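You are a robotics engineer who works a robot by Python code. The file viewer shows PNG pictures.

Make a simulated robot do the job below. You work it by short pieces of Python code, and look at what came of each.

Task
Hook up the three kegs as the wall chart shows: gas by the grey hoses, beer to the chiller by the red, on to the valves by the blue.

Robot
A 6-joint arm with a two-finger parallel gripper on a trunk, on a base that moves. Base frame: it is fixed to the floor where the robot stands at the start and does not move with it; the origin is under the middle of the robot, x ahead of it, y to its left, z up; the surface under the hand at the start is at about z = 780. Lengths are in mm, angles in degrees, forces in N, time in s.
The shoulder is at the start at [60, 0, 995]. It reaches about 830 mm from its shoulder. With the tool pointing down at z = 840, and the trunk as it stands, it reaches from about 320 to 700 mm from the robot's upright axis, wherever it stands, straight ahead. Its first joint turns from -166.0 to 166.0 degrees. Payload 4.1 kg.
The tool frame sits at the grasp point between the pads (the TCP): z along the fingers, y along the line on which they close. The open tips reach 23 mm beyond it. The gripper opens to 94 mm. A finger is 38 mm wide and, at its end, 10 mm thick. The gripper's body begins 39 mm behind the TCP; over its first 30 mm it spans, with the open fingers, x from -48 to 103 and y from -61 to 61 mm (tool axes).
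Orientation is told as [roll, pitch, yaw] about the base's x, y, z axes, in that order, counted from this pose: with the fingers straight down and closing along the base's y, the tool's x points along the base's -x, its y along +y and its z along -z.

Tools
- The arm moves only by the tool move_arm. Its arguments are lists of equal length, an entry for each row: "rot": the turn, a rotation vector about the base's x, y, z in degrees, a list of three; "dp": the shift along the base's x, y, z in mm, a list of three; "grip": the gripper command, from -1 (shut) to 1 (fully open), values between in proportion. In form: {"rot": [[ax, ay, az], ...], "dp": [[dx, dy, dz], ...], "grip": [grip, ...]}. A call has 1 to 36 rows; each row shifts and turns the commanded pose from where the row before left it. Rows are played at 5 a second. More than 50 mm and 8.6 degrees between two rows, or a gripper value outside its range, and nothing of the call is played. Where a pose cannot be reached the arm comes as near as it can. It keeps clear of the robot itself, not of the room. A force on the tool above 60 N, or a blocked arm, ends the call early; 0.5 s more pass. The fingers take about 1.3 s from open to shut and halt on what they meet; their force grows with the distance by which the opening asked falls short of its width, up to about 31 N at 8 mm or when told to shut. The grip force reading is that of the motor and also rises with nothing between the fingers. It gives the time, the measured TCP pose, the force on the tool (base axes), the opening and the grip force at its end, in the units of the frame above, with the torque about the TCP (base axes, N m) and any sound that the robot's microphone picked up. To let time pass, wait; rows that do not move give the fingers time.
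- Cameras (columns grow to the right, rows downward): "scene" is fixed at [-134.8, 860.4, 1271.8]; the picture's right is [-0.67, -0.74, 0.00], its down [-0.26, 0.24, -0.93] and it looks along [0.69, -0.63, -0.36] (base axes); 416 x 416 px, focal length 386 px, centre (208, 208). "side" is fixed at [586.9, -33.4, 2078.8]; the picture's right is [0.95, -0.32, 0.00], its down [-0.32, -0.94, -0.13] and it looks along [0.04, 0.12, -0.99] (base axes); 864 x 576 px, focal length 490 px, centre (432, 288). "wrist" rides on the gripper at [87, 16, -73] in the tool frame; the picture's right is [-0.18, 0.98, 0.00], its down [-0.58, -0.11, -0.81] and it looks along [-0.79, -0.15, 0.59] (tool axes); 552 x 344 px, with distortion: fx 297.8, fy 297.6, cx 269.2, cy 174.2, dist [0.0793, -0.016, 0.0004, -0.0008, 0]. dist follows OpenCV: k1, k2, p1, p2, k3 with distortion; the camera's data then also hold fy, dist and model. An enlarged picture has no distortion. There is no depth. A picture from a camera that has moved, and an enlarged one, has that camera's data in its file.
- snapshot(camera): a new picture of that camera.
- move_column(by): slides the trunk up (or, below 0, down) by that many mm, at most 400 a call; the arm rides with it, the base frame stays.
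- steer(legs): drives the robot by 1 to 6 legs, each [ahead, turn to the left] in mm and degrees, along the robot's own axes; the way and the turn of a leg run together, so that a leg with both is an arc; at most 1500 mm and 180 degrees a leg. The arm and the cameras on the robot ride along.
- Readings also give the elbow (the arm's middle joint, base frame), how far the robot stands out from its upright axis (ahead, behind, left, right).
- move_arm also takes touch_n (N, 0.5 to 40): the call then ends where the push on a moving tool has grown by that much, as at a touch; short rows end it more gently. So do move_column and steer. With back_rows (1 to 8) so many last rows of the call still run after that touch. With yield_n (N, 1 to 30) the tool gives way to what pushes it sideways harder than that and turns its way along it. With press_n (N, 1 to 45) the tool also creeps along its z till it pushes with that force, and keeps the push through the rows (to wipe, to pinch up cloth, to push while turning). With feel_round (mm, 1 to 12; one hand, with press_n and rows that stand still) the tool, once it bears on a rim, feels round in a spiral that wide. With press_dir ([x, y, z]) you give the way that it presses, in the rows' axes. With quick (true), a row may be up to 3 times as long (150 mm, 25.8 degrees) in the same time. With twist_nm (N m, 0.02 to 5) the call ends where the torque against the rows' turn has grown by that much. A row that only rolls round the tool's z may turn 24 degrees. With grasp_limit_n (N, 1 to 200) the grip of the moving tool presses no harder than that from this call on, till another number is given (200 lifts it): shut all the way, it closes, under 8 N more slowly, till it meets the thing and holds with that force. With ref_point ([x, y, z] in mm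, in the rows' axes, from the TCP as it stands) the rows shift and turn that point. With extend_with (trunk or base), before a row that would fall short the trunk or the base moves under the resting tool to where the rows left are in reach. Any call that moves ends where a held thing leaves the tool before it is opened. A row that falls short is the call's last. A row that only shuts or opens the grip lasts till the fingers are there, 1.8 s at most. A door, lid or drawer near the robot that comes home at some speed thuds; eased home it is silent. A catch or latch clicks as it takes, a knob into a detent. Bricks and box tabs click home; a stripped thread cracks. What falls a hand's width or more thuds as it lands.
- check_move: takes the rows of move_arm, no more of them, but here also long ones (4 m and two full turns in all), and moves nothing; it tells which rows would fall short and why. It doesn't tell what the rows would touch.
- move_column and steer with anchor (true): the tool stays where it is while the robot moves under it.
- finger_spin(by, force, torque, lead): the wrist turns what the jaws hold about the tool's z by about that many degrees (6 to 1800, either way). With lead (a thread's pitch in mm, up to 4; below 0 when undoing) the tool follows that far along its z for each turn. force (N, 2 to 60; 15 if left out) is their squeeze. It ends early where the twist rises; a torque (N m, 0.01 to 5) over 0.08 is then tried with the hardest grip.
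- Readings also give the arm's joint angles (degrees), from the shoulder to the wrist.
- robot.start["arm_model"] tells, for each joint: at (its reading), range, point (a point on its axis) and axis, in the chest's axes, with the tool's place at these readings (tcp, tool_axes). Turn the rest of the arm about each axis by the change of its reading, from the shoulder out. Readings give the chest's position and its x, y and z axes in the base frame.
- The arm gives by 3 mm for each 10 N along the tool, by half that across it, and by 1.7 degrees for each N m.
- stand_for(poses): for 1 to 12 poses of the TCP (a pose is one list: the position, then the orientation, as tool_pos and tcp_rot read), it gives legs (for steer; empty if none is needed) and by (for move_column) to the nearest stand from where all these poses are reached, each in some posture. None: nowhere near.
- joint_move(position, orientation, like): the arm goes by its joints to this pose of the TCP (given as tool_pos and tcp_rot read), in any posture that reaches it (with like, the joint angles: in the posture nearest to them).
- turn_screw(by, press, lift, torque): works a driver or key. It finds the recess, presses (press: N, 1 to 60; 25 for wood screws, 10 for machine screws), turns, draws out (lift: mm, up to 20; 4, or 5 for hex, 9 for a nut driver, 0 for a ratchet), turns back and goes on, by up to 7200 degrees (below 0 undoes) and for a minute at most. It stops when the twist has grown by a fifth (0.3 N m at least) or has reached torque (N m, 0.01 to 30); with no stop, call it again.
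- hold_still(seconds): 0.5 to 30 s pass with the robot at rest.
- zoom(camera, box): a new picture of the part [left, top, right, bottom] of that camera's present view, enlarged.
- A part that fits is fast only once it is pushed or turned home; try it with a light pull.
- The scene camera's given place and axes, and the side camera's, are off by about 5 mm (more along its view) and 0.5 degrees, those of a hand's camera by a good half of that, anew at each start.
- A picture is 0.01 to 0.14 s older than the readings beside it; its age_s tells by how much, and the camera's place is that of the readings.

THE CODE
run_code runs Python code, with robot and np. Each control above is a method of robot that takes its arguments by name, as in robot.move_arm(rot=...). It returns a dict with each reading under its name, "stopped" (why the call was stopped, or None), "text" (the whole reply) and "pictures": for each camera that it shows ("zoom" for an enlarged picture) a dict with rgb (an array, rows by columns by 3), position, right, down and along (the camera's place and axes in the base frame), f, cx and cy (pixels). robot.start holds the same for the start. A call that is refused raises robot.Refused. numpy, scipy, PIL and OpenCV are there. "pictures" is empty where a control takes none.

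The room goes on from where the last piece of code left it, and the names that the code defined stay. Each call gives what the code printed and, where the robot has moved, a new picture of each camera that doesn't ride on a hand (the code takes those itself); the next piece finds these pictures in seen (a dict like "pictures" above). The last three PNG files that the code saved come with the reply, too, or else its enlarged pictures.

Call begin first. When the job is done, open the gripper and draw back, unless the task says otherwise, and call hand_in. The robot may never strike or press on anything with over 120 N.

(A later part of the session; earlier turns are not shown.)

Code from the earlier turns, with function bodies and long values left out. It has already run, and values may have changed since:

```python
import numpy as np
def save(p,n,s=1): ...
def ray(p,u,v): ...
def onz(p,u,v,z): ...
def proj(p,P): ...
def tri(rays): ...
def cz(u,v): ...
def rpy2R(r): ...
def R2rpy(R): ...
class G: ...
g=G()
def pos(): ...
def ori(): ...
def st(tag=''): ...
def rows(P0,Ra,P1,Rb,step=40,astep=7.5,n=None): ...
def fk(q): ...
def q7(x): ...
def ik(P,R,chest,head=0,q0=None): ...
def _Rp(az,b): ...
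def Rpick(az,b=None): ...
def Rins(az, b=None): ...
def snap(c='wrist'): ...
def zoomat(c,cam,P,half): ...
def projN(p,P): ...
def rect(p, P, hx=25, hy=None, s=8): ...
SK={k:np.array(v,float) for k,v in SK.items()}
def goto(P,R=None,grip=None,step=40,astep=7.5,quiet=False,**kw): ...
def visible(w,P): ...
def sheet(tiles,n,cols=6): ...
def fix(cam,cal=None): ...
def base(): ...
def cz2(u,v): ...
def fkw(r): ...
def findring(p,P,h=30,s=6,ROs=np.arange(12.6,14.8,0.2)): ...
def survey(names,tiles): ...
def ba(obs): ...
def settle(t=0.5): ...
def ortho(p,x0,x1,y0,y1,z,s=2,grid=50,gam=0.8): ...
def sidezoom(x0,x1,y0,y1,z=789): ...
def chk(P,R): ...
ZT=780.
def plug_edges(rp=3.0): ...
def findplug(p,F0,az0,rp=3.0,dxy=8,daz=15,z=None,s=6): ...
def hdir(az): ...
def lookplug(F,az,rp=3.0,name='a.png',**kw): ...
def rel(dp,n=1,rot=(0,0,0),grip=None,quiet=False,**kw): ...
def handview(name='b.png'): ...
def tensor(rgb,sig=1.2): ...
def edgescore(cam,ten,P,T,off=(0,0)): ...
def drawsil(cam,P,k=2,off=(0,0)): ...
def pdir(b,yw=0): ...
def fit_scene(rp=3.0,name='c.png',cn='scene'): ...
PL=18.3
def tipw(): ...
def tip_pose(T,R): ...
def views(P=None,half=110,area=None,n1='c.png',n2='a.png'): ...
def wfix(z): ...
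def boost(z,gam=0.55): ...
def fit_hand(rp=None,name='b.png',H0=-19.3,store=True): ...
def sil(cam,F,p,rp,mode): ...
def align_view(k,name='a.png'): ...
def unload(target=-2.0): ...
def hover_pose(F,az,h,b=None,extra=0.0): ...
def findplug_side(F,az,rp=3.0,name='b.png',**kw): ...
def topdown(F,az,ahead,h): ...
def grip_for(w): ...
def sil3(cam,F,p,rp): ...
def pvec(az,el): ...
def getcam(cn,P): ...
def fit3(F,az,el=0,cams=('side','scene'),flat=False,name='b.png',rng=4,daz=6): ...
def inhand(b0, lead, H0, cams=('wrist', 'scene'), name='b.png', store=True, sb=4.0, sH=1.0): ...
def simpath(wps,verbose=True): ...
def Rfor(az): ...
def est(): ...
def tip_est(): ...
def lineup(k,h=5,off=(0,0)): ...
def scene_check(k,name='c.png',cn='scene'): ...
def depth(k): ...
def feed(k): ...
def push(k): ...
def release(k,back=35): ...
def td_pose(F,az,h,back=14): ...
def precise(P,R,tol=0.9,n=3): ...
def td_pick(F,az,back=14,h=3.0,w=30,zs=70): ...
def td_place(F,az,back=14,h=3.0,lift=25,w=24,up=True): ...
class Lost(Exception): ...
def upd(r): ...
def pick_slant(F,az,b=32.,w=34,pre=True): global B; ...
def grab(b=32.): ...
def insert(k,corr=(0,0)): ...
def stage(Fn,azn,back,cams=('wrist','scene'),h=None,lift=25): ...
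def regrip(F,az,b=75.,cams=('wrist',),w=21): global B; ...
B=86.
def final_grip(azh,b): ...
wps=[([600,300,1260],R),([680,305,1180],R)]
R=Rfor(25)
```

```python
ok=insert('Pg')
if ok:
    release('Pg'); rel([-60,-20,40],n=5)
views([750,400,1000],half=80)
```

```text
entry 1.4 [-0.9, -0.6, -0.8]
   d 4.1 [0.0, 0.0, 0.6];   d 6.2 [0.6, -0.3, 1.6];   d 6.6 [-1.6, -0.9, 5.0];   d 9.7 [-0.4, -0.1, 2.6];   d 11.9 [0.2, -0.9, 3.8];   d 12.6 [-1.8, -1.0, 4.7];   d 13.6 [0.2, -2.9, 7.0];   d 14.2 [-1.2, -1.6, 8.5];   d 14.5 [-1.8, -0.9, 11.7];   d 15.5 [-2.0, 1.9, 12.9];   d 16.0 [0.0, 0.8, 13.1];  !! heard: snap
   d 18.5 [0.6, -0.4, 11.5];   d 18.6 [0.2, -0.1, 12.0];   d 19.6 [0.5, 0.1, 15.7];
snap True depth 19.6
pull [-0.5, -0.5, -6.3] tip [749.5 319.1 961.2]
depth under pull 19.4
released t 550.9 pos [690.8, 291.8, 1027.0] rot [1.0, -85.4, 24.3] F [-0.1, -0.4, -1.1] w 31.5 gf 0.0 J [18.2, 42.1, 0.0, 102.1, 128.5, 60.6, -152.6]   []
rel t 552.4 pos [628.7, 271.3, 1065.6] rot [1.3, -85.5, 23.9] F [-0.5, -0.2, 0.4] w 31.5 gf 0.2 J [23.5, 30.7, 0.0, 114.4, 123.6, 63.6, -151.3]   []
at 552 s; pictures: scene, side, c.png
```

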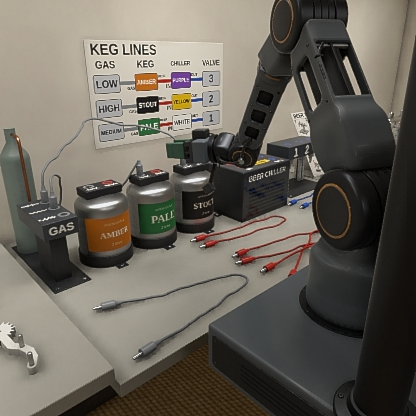

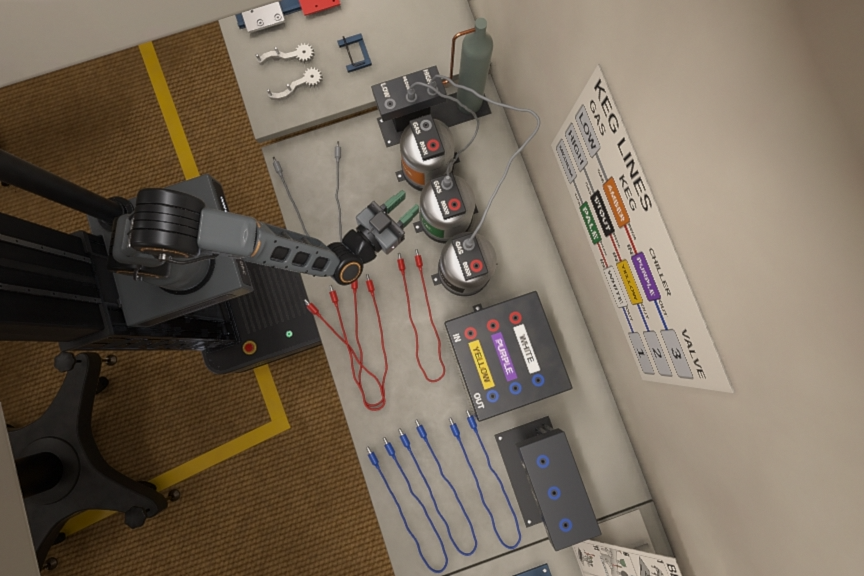

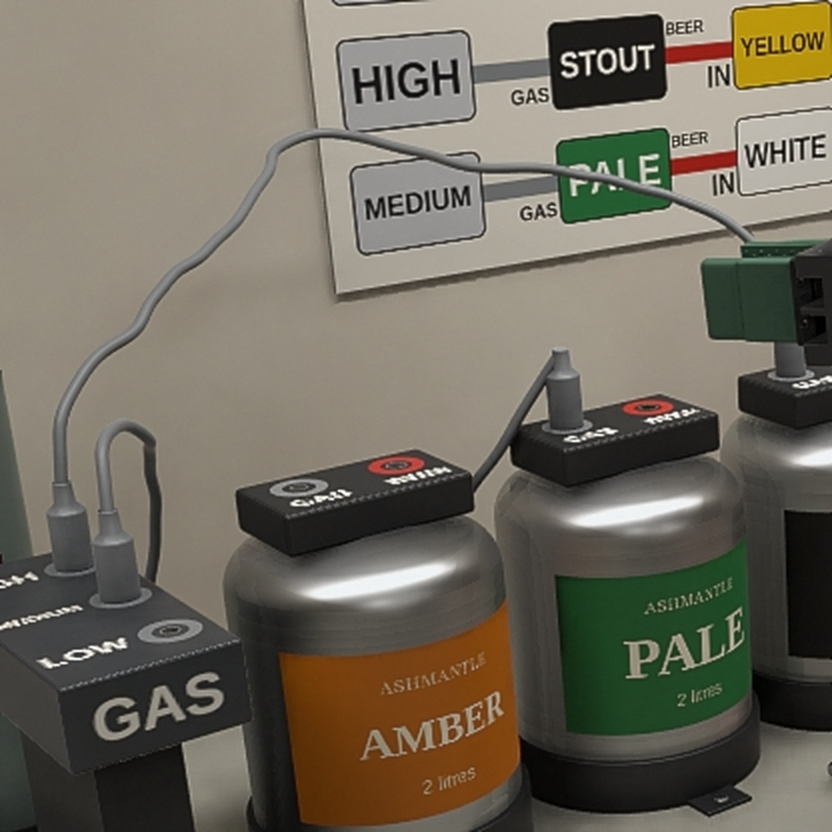

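```python
def hover_pose(F,az,h,b=None,extra=None):
    b=b or B; br=np.radians(b)
    if extra is None: extra=-1.8 if b<50 else 0
    lead=19*np.sin(br)+23*np.cos(br)+3.0+extra
    P=F-lead*hdir(az); P[2]=ZT+abs(19*np.cos(br))+23*np.sin(br)+h
    return P,Rpick(az,b)
goto([500,220,1060],Rins(25,15),step=22,astep=6,quiet=True); settle()
F,az,_=fit3([523,577,789],73,flat=True,name=None,cams=('side',))
wps=[([480,420,970],Rpick(110,80)),([490,500,920],Rpick(az,45)),hover_pose(F,az,50,32)]
if simpath(wps):
    for w_ in wps[:2]: goto(*w_,step=25,quiet=True)
    F,az=pick_slant(F,az)
    grab()
    x=inhand(32,31.5,-19.3)
```

```text
fit3 [524.5 575.  789. ] az 71.0 el 0.0 score 0.63
  wp [480. 420. 970.] q [ -4.7  20.8   0.  115.8  13.2  46.9  65.2] maxstep 12 err 0.0 min|j6| 46
  wp [490. 500. 920.] q [ -3.7  30.1   0.  125.4  86.   40.8  35.8] maxstep 14 err 0.0 min|j6| 40
  wp [514.4 545.9 858.3] q [ -6.9  47.8   0.  117.  106.   52.5  17.3] maxstep 12 err 0.0 min|j6| 46
fit3 [523.4 573.5 789. ] az 71.6 el 0.0 score 0.62
fit3 [523.5 574.3 789. ] az 71.5 el 0.0 score 0.6
rel t 571.0 pos [513.5, 546.0, 807.9] rot [0.0, 57.8, -108.4] F [0.6, -0.4, 0.3] w 33.8 gf 0.0 J [-6.6, 56.5, 0.0, 112.6, 108.3, 53.7, 12.3] STOP stopped in row 16: the force on the tool changed by as much as was asked; the commanded pose now lies on the row's line, as far along as the tool got []
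down t 571.5 pos [513.5, 546.0, 807.9] rot [0.0, 57.8, -108.4] F [0.6, -0.5, 0.3] w 33.8 gf 0.1 J [-6.6, 56.5, 0.0, 112.6, 108.3, 53.7, 12.3]   []
closed t 573.1 pos [513.6, 546.0, 807.9] rot [-0.5, 57.8, -109.1] F [0.3, 0.1, 0.5] w 16.3 gf 30.6 J [-6.6, 56.5, 0.0, 112.6, 108.5, 53.8, 12.5]   []
inhand [30.41, -0.36, -19.85, 32.54, -0.58, -0.3, 1.06] 0.69 tip_t [ 9.3 -0.7 51.7]
at 576 s; pictures: scene, side, a.png, b.png
```

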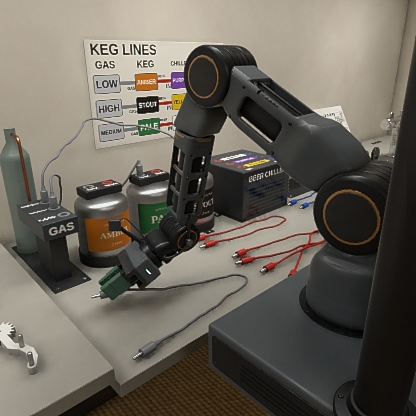

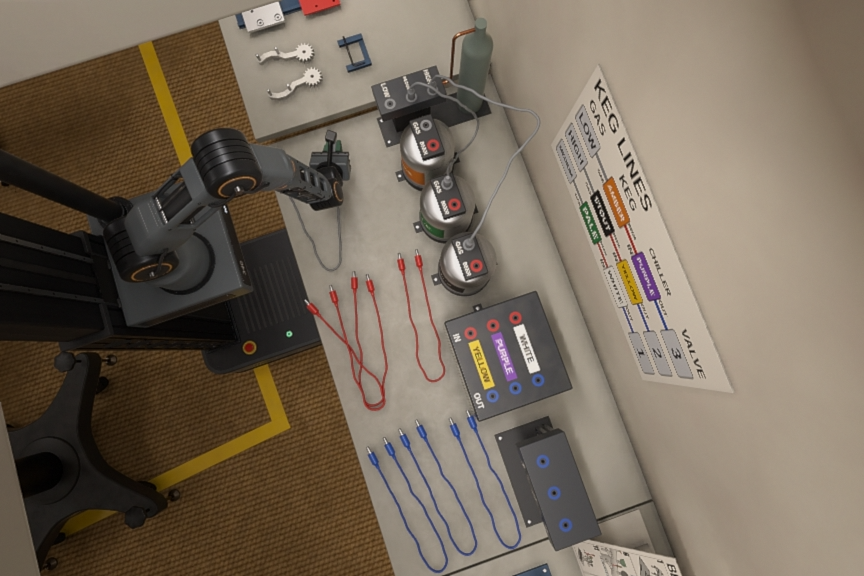

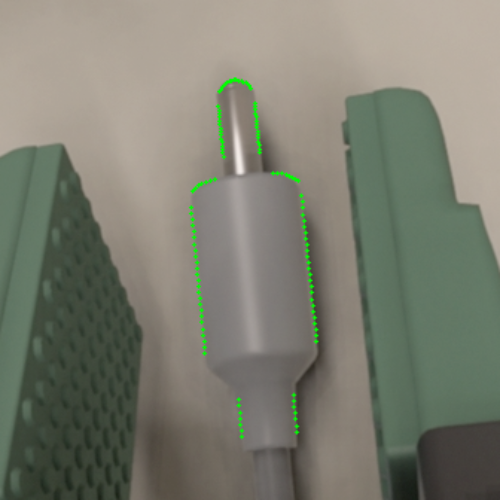

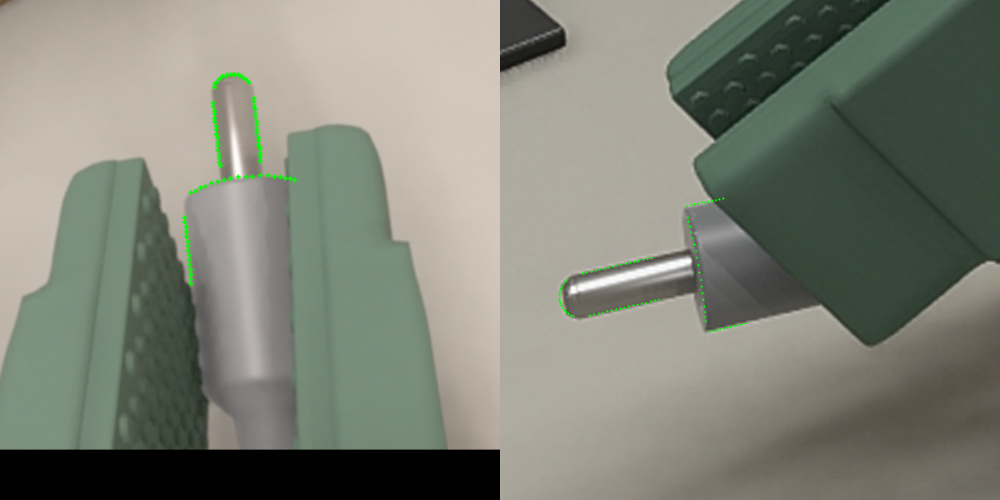

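```python
def hover_pose(F,az,h,b=None,extra=None):
    b=b or B; br=np.radians(b)
    if extra is None: extra=-0.8 if b<50 else 0
    lead=19*np.sin(br)+23*np.cos(br)+3.0+extra
    P=F-lead*hdir(az); P[2]=ZT+abs(19*np.cos(br))+23*np.sin(br)+h
    return P,Rpick(az,b)
R=Rfor(0)
wps=[([580,500,890],ori()),([590,450,980],ori()),([610,380,1050],R),([610,290,1050],R)]
if simpath(wps):
    for P,Rr in wps: goto(P,Rr,step=14,astep=5,quiet=True)
settle(); st()
views([560,400,860],area=(320,860,100,680))
```

```text
wp [580. 500. 890.] q [  0.   48.    0.  104.7  89.5  53.5  33.1] maxstep 9 err 0.0 min|j6| 53
  wp [590. 450. 980.] q [  6.3  36.8   0.  104.2  76.7  58.4  46.6] maxstep 7 err 0.0 min|j6| 55
  wp [ 610.  380. 1050.] q [ -2.7  18.4   0.  107.9  -2.6  21.2   4.9] maxstep 6 err 0.0 min|j6| 21
  wp [ 610.  290. 1050.] q [  9.3  19.3   0.  106.6  14.5  22.6 -21.1] maxstep 13 err 0.0 min|j6| 21
 t 588.1 pos [610.2, 289.1, 1048.9] rot [1.0, -32.6, -0.1] F [0.6, -0.6, -0.8] w 16.3 gf 31.3 J [10.0, 19.2, 0.0, 106.9, 16.2, 22.6, -23.2]   []
at 588 s; pictures: scene, side, c.png, a.png
```

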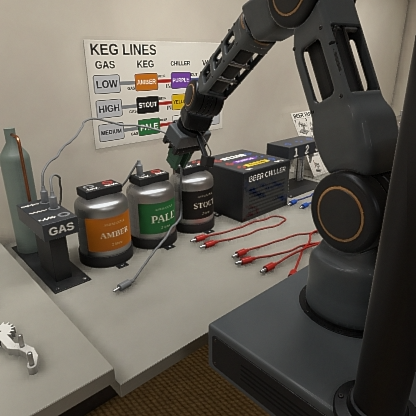

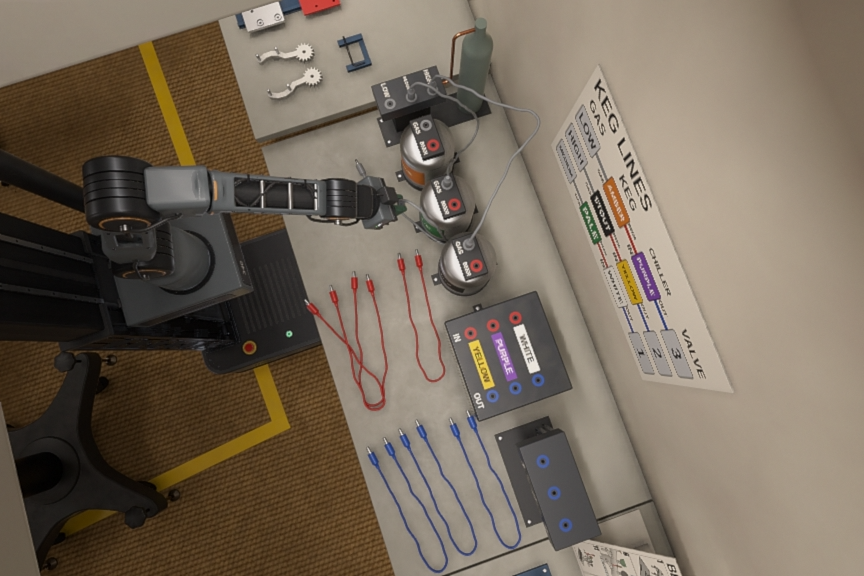

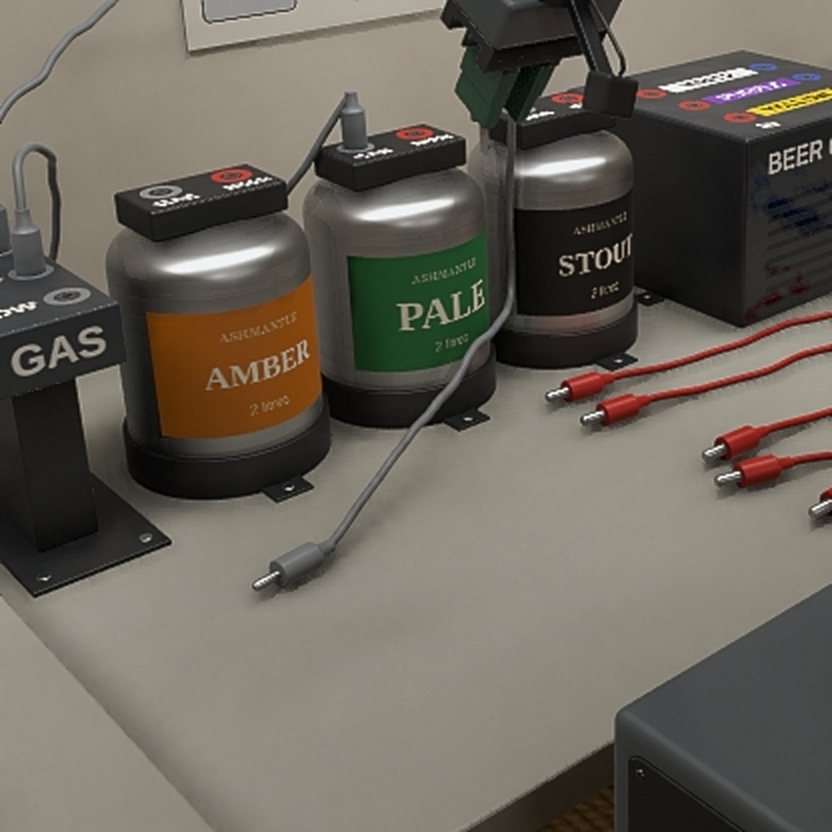

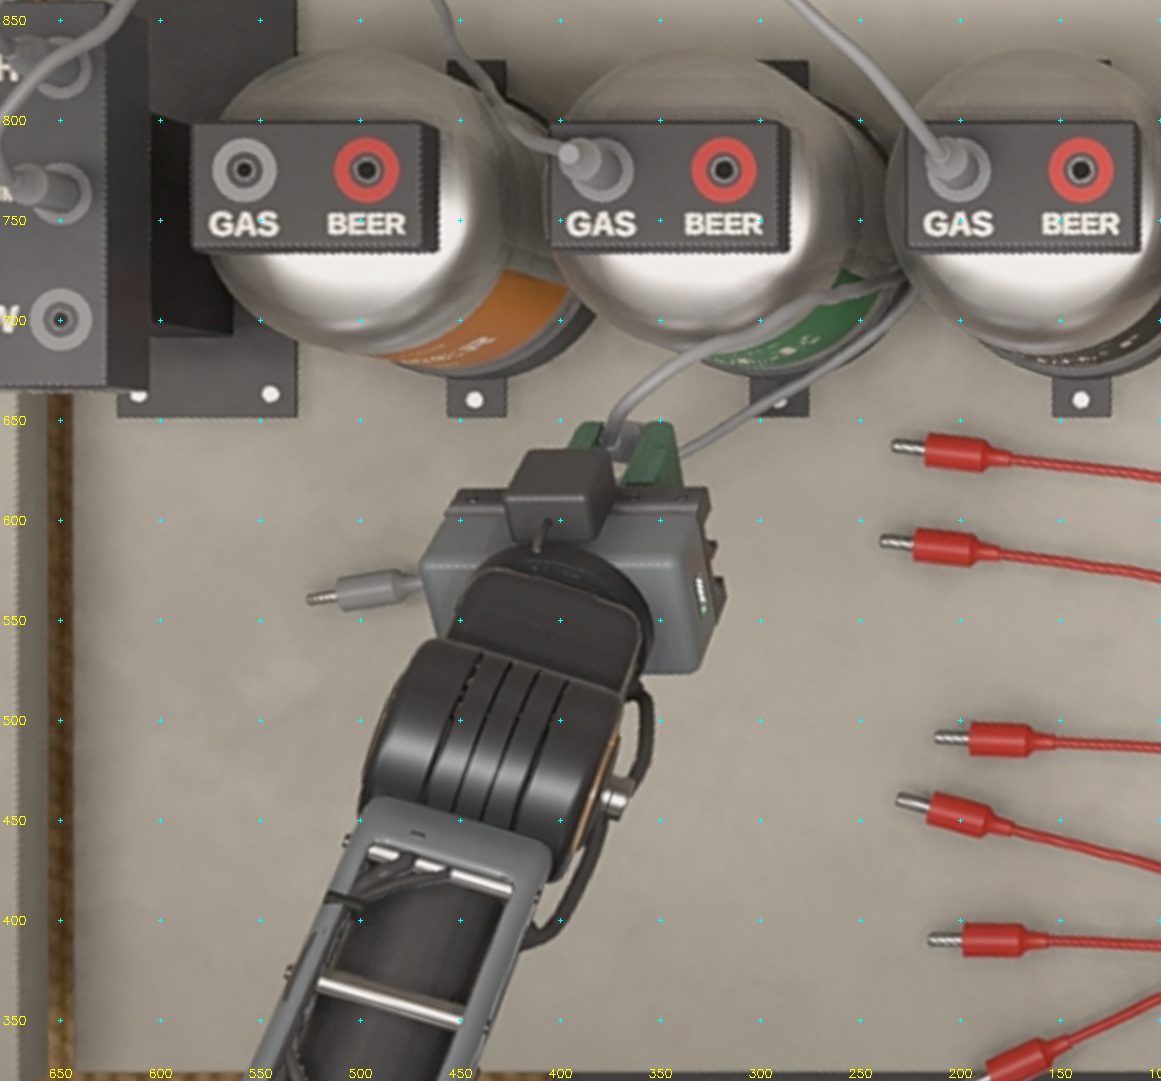

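```python
goto([540,260,1050],R,step=14,quiet=True); goto([540,190,1050],R,step=14,quiet=True); settle()
s1=snap('side')['rgb'][100:340,250:490]
goto([610,330,1075],R,step=14,quiet=True); settle()
s2=snap('side')['rgb'][100:340,250:490]
goto([630,450,1075],R,step=14,quiet=True); settle()
s3=snap('side')['rgb'][100:340,250:490]
save(np.hstack([s1,s2,s3]),'a.png',2)
views([560,400,860])
```

```text
at 600 s; pictures: scene, side, a.png, c.png
```

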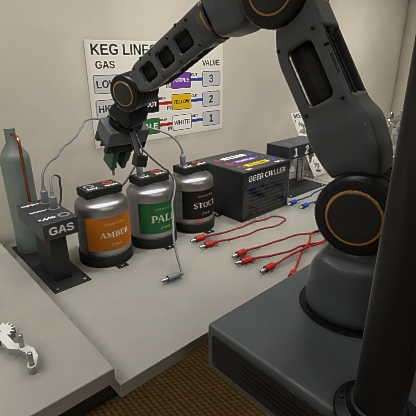

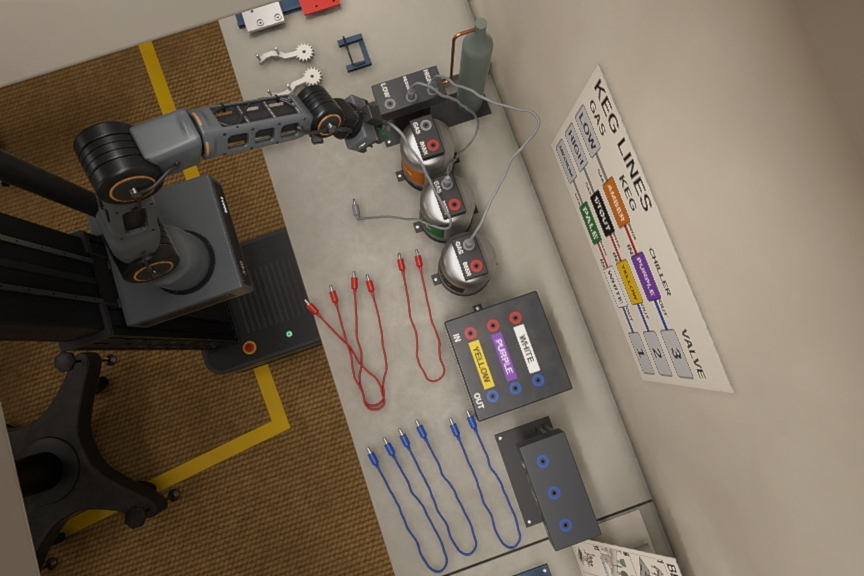

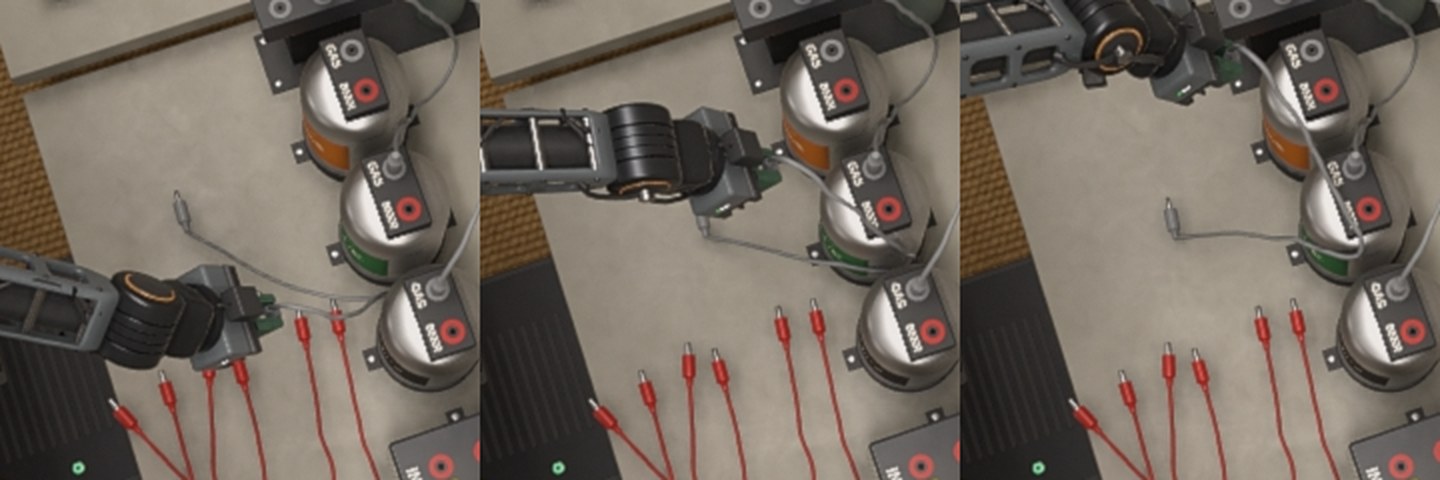

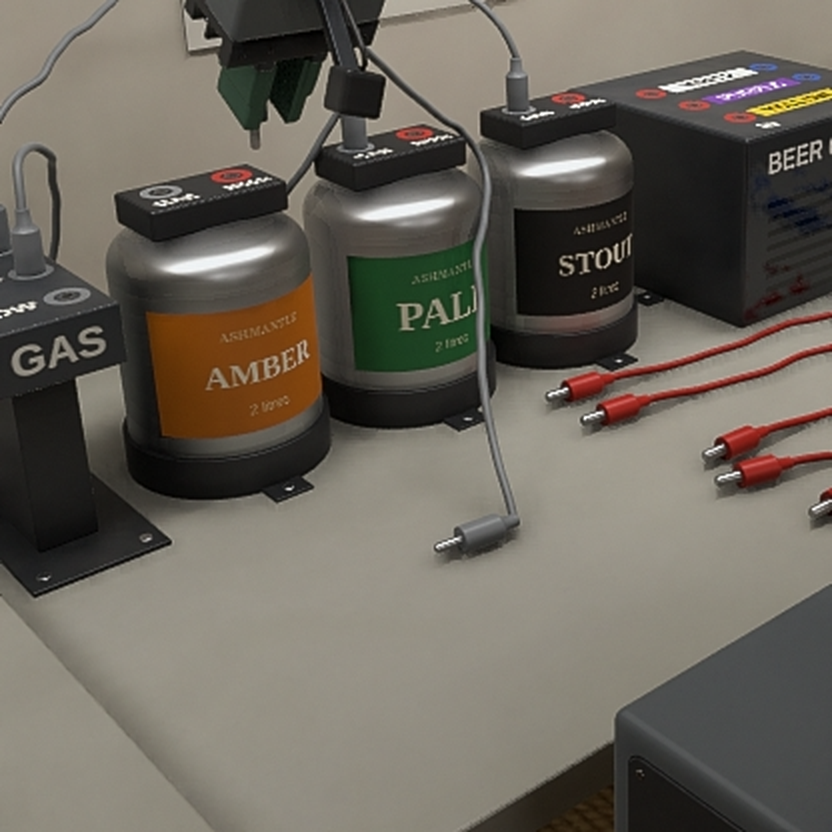

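```python
goto(*tip_pose(SK['LOW']+[-10,0,65],R),step=12,quiet=True)
goto(*tip_pose(SK['LOW']+[0,0,25],R),step=10,quiet=True); settle()
x=inhand(32,30.5,-19.6,cams=('wrist',),store=False,name=None)
lineup('LOW'); Q,Q2,T,sc=align_view('LOW'); e=scene_check('LOW')
```

```text
inhand [30.26, -0.0, -19.48, 33.69, -0.49] 0.55 tip_t [10.1 -0.3 50.9]
  lineup err [  1.9   0.6 -20.1]
  lineup err [0.3 0.3 1.4]
ring [685.2 563.7 950. ] 0.72 13.4 by size [682.8 564.1 951.3] known [686.1 564.5 950. ] tip [685.8 564.2 953.6]
scene: socket minus tip (right,down) mm [ 0.7 -0.1] ring 0.64 pin 0.67
at 607 s; pictures: scene, side, a.png, c.png
```

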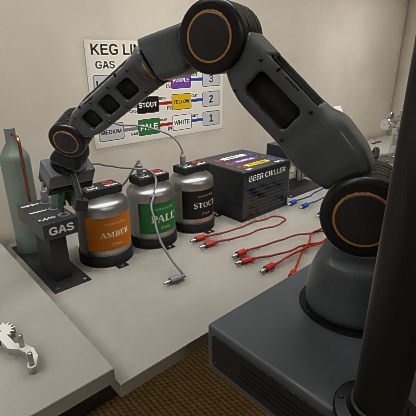

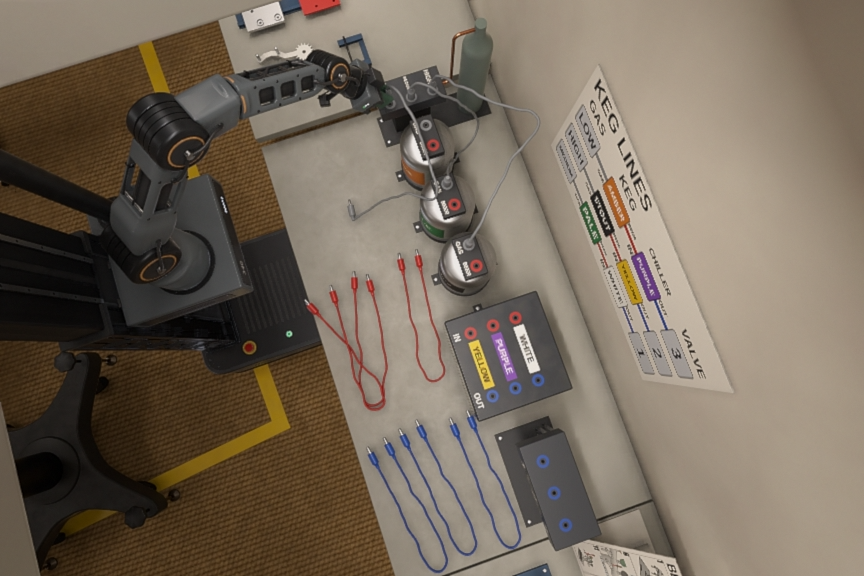

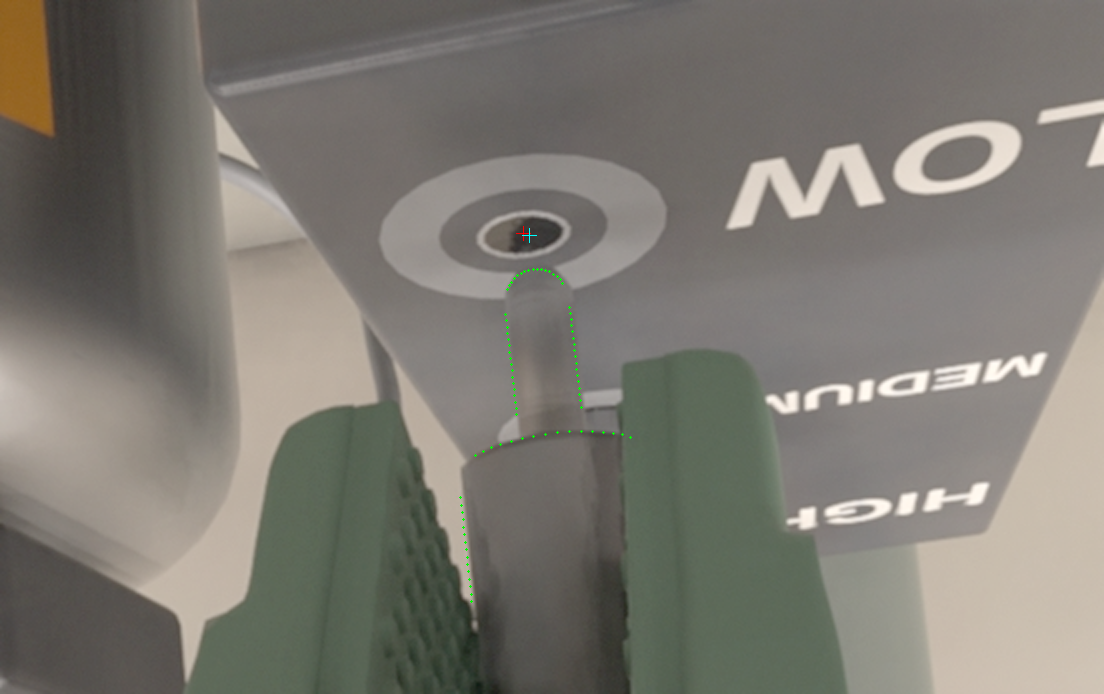

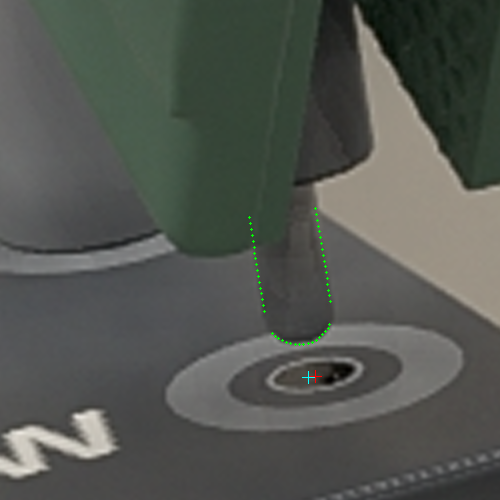

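```python
ok=insert('LOW',(-0.3,-0.6))
if ok:
    release('LOW'); rel([-60,0,40],n=5)
    save(getcam('scene',SK['LOW']+[20,0,15]),'c.png',2)
    goto([470,560,1020],Rpick(150,90),step=25,quiet=True); settle()
    save(ortho(sidezoom(420,720,280,520),420,720,280,520,789,s=3),'a.png')
    save(getcam('scene',np.array([510,390,800.])),'b.png',2)
```

```text
entry 1.5 [-0.4, -0.4, -0.4]
   d 4.1 [0.9, -0.3, -0.8];   d 5.0 [-0.8, 0.7, -0.1];   d 6.2 [-0.2, -0.1, 3.0];   d 8.3 [0.7, -0.7, 5.1];   d 10.0 [0.0, -0.5, 2.5];   d 12.3 [1.8, 0.6, 2.9];   d 12.7 [-0.1, -0.1, 5.3];   d 13.6 [-2.4, -1.7, 8.8];   d 13.6 [-0.7, -0.5, 10.2];   d 14.0 [0.4, -0.7, 11.4];   d 14.7 [-1.1, -0.8, 12.7];   d 17.1 [0.9, -0.1, 9.4];  !! heard: snap
   d 18.9 [-1.6, -1.2, 10.3];   d 19.0 [-0.3, -0.8, 10.4];   d 18.8 [1.0, 0.3, 13.9];
snap True depth 18.8
pull [0.6, 0.8, -5.6] tip [687.  563.8 931.2]
depth under pull 18.7
released t 635.1 pos [619.0, 563.1, 999.9] rot [0.3, -32.7, 0.0] F [-0.4, -0.3, -0.1] w 32.2 gf 0.0 J [-24.7, 31.6, 0.0, 97.2, -32.6, 24.3, 51.6]   []
rel t 636.5 pos [559.1, 563.4, 1038.2] rot [0.3, -32.7, 0.0] F [-0.1, -0.4, 0.2] w 32.2 gf 0.0 J [-28.2, 19.5, 0.0, 108.7, -34.5, 26.4, 56.2]   []
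at 639 s; pictures: scene, side, c.png, a.png, b.png
```

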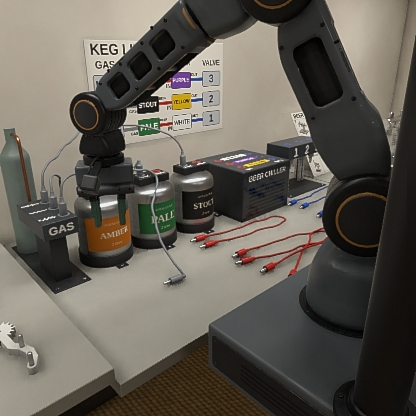

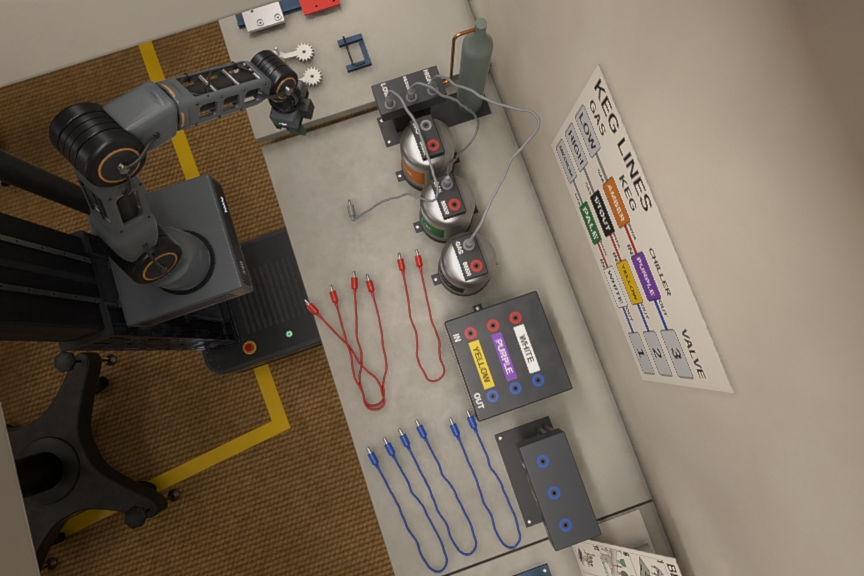

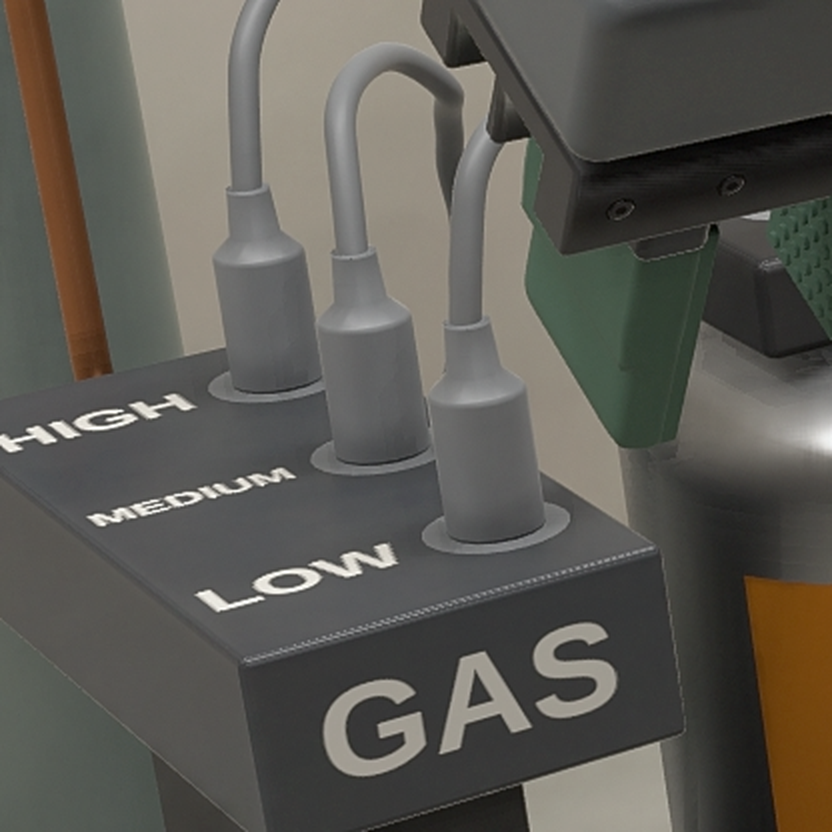

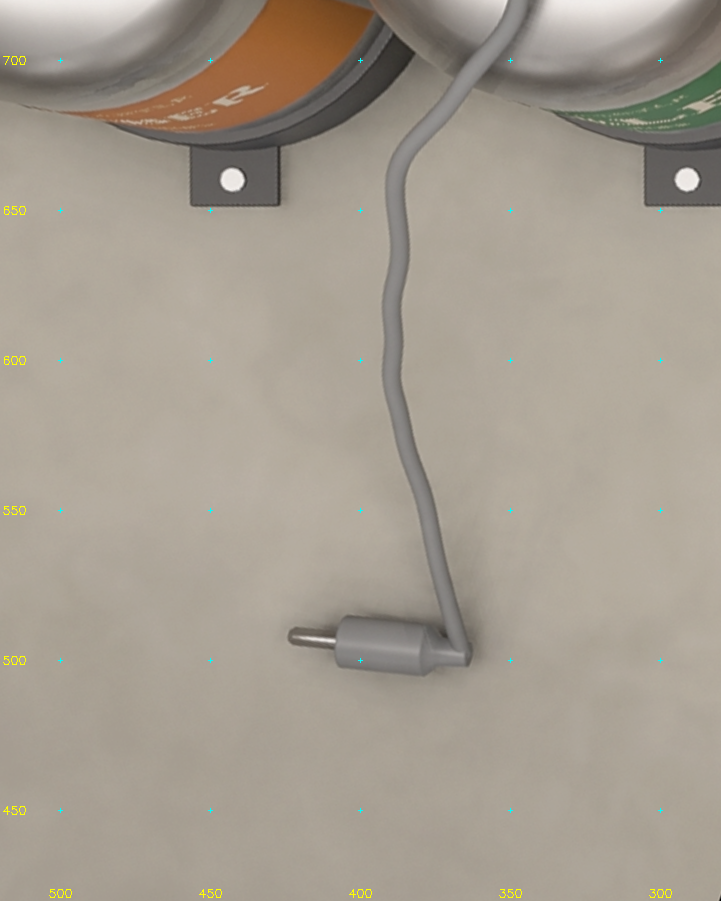

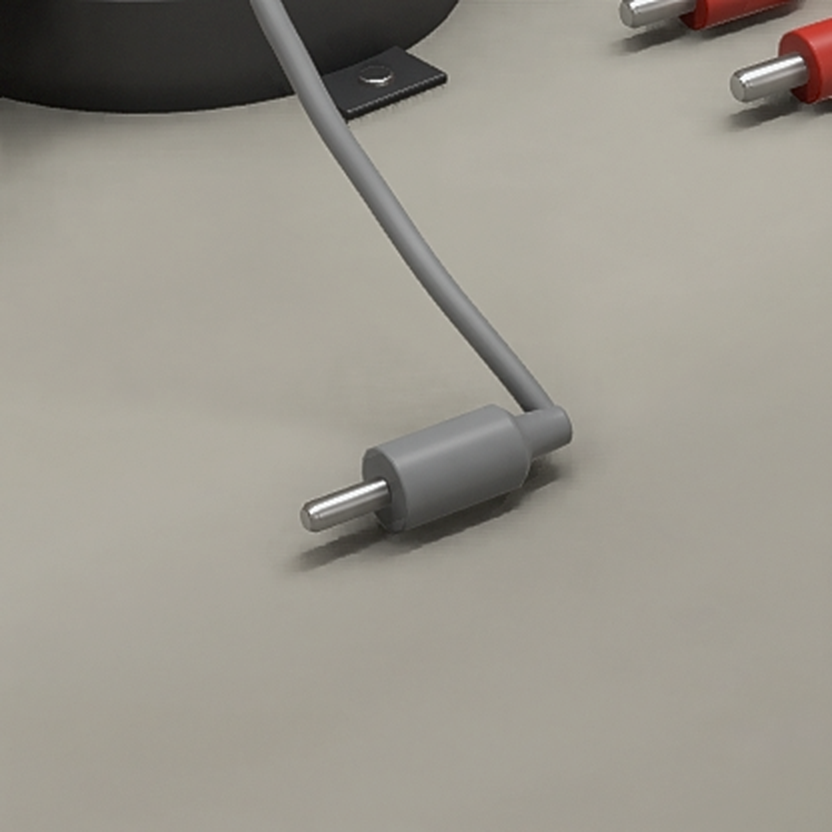

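```python
def swivel(F,az,azn,back=5,shift=(0,0),w=27):
    J=F-40*hdir(az)
    td_pick(F,az,back=back,h=1.0,w=w)
    rel([0,0,3],n=2,quiet=True)
    n=int(max(2,np.ceil(abs(azn-az)/6),np.hypot(*shift)/8)); ro=[];dp=[];prev=td_pose(F,az,0,back)[0]
    for i in range(1,n+1):
        a=az+(azn-az)*i/n; P=td_pose(J+np.r_[shift,0]*i/n+40*hdir(a),a,0,back)[0]; ro.append([0,0,(azn-az)/n]);dp.append((P-prev).tolist());prev=P
    upd(robot.move_arm(rot=ro,dp=dp,grip=[-1]*n)); settle()
    rel([0,0,-2.5],n=3,touch_n=2.5,quiet=True)
    rel([0,0,0],grip=grip_for(22),quiet=True); settle(0.8); st('swivelled')
    return J+np.r_[shift,0]+40*hdir(azn)
def to_steep(F,az,b=86.):
    global B; B=b
    P,R=hover_pose(F,az,2.0,b=b); goto(P,R,step=3,astep=2,quiet=True); settle(0.8)
F,az,_=fit3([506,406,789],85,flat=True,name=None,cams=('side',))
goto([480,450,930],Rpick(az,90),step=25,quiet=True)
Fn=swivel(F,az,180)
to_steep(Fn,180)
F,az,el=fit3(Fn,180,0,cams=('wrist','scene'),rng=5,daz=6)
```

```text
fit3 [506.7 405.9 789. ] az 84.3 el 0.0 score 0.65
picked t 649.5 pos [505.6, 400.7, 805.2] rot [0.1, -0.1, -95.7] F [-0.1, -0.2, -0.4] w 16.7 gf 31.2 J [-5.5, 46.0, 0.0, 110.4, -0.3, 23.7, 101.8]   []
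rel t 655.4 pos [468.2, 365.9, 809.2] rot [0.2, -0.1, -0.4] F [-0.6, 0.4, -0.2] w 16.7 gf 31.1 J [-0.6, 42.0, 0.0, 119.2, 0.7, 18.7, 0.7] STOP stopped in row 3: the force on the tool changed by as much as was asked; the commanded pose now lies on the row's line, as far along as the tool got []
swivelled t 657.3 pos [468.2, 366.0, 809.2] rot [0.2, -0.1, -0.4] F [0.5, -0.7, -0.3] w 21.8 gf 0.2 J [-0.6, 42.0, 0.0, 119.2, 0.7, 18.7, 0.7]   []
fit3 [465.5 367.5 788.4] az 179.9 el 0.0 score 0.54
at 660 s; pictures: scene, side, b.png
```

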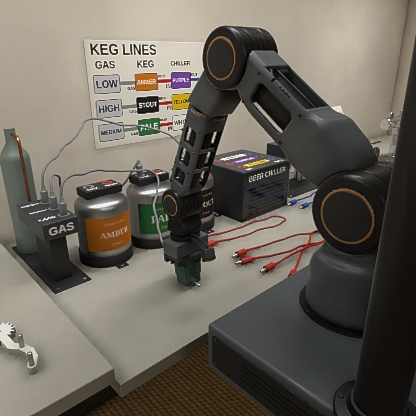

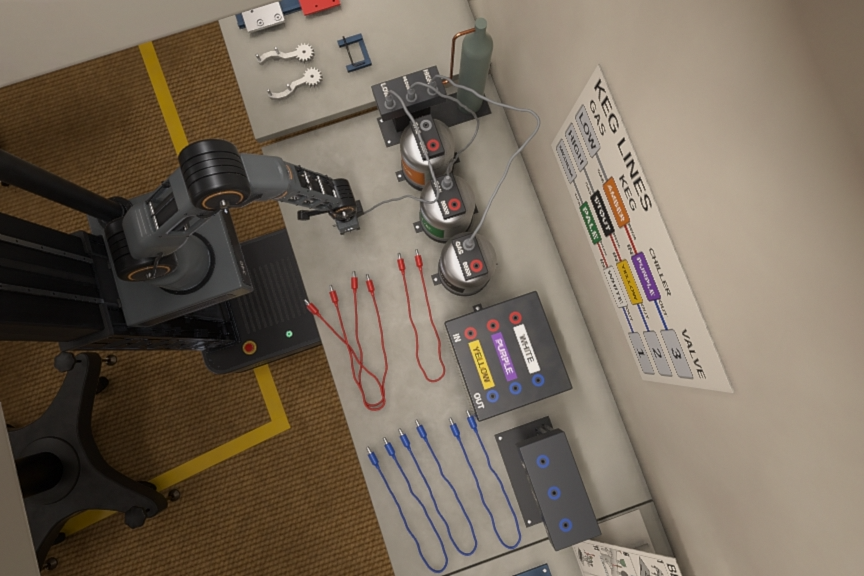

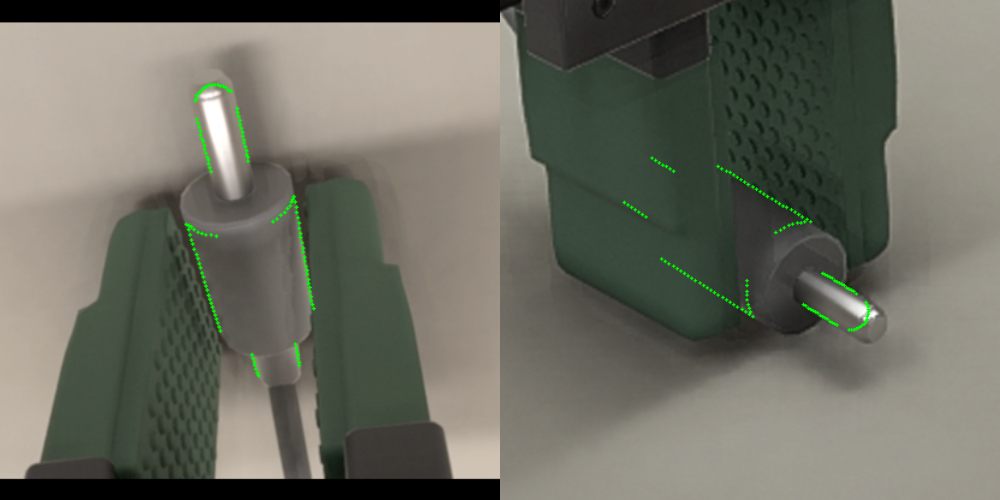

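```python
_fit3=fit3
def along_scan(F,az,cn='wrist',rng=8,name='a.png'):
    z=getcam(cn,F-10*hdir(az)); ten=tensor(z['rgb'],1.3); p=hdir(az); best=None
    ss=np.arange(-rng,rng+.01,.2); sc=[]
    def pts(Fq):
        v=z['position']-Fq; n=np.cross(p,v); n/=np.linalg.norm(n); m=np.cross(n,p);P=[];T=[]
        Ct=Fq+(PL-g.rp)*p; vv=z['position']-Ct; vv/=np.linalg.norm(vv); e=np.cross(vv,n); e*=np.sign(e@p)
        for a in np.radians(np.arange(-45,46,6)): P.append(Ct+g.rp*(np.cos(a)*e+np.sin(a)*n));T.append(-np.sin(a)*e+np.cos(a)*n)
        for a in np.radians(np.linspace(-55,55,24)): P.append(Fq-0.3*p+9*(np.cos(a)*m+np.sin(a)*n));T.append(-np.sin(a)*m+np.cos(a)*n)
        if v@p>10:
            for a in np.radians(np.r_[np.linspace(115,150,8),np.linspace(210,245,8)]): P.append(Fq-0.3*p+9*(np.cos(a)*m+np.sin(a)*n));T.append(-np.sin(a)*m+np.cos(a)*n)
        return np.array(P),np.array(T)
    for s_ in ss: sc.append(edgescore(z,ten,*pts(F+s_*p)))
    s_=ss[int(np.argmax(sc))]; Fq=F+s_*p
    if name: save(drawsil(z,np.vstack([pts(Fq)[0],sil3(z,Fq,p,g.rp)[0]]),1),name)
    print('along scan',round(s_,1),round(max(sc),2)); return Fq
def final_grip(azh,b):
    rel([0,0,-7],n=9,touch_n=2.2,quiet=True); settle(0.6)
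    lead=19*np.sin(np.radians(b))+23*np.cos(np.radians(b))+3
    Pe,Re=est(); Fg=Pe+lead*hdir(azh); Fg[2]=ZT+9
    F,az,_=fit3(Fg,azh,0,cams=('wrist',),flat=True,rng=4,daz=6,name=None); F=along_scan(F,az)
    al=(F-Pe)@hdir(azh)-lead; print('along',round(al,1),'z',round(Pe[2],1))
    if abs(al)>1.2: rel(al*hdir(azh),n=2,quiet=True); settle()
    rel([0,0,0],grip=-1,quiet=True); settle(); st('closed')
    ims=[snap()['rgb'][:200,180:350]]
    rel([0,0,6],n=3,quiet=True)
    for i in range(2): settle(1.5); ims.append(snap()['rgb'][:200,180:350])
    print('w',g.r['gripper_width']); save(np.hstack(ims),'c.png',1.5)
    if g.r['gripper_width']<15: raise Lost('slipped')
    rel([0,0,30],n=4,quiet=True); settle()
final_grip(180,86.)
x=inhand(86,24,-15.5)
```

```text
rel t 661.3 pos [486.5, 367.1, 804.0] rot [-0.1, 4.0, 0.0] F [-0.4, -0.5, 0.3] w 21.8 gf 0.0 J [-0.8, 45.3, 0.0, 112.4, 0.0, 26.4, 1.0] STOP stopped in row 4: the force on the tool changed by as much as was asked; the commanded pose now lies on the row's line, as far along as the tool got []
fit3 [463.9 367.1 789. ] az 179.9 el 0.0 score 0.61
along scan 2.4 0.39
along 0.9 z 804.3
closed t 663.1 pos [486.5, 367.2, 804.0] rot [-0.1, 4.0, 0.0] F [-0.8, -0.1, -0.1] w 16.4 gf 31.2 J [-0.8, 45.3, 0.0, 112.4, 0.0, 26.4, 1.0]   []
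w 16.4
inhand [22.08, -0.73, -16.43, 87.8, 0.82, -0.33, 1.28] 0.61 tip_t [39.2 -0.2 18.1]
at 669 s; pictures: scene, side, a.png, c.png, b.png
```

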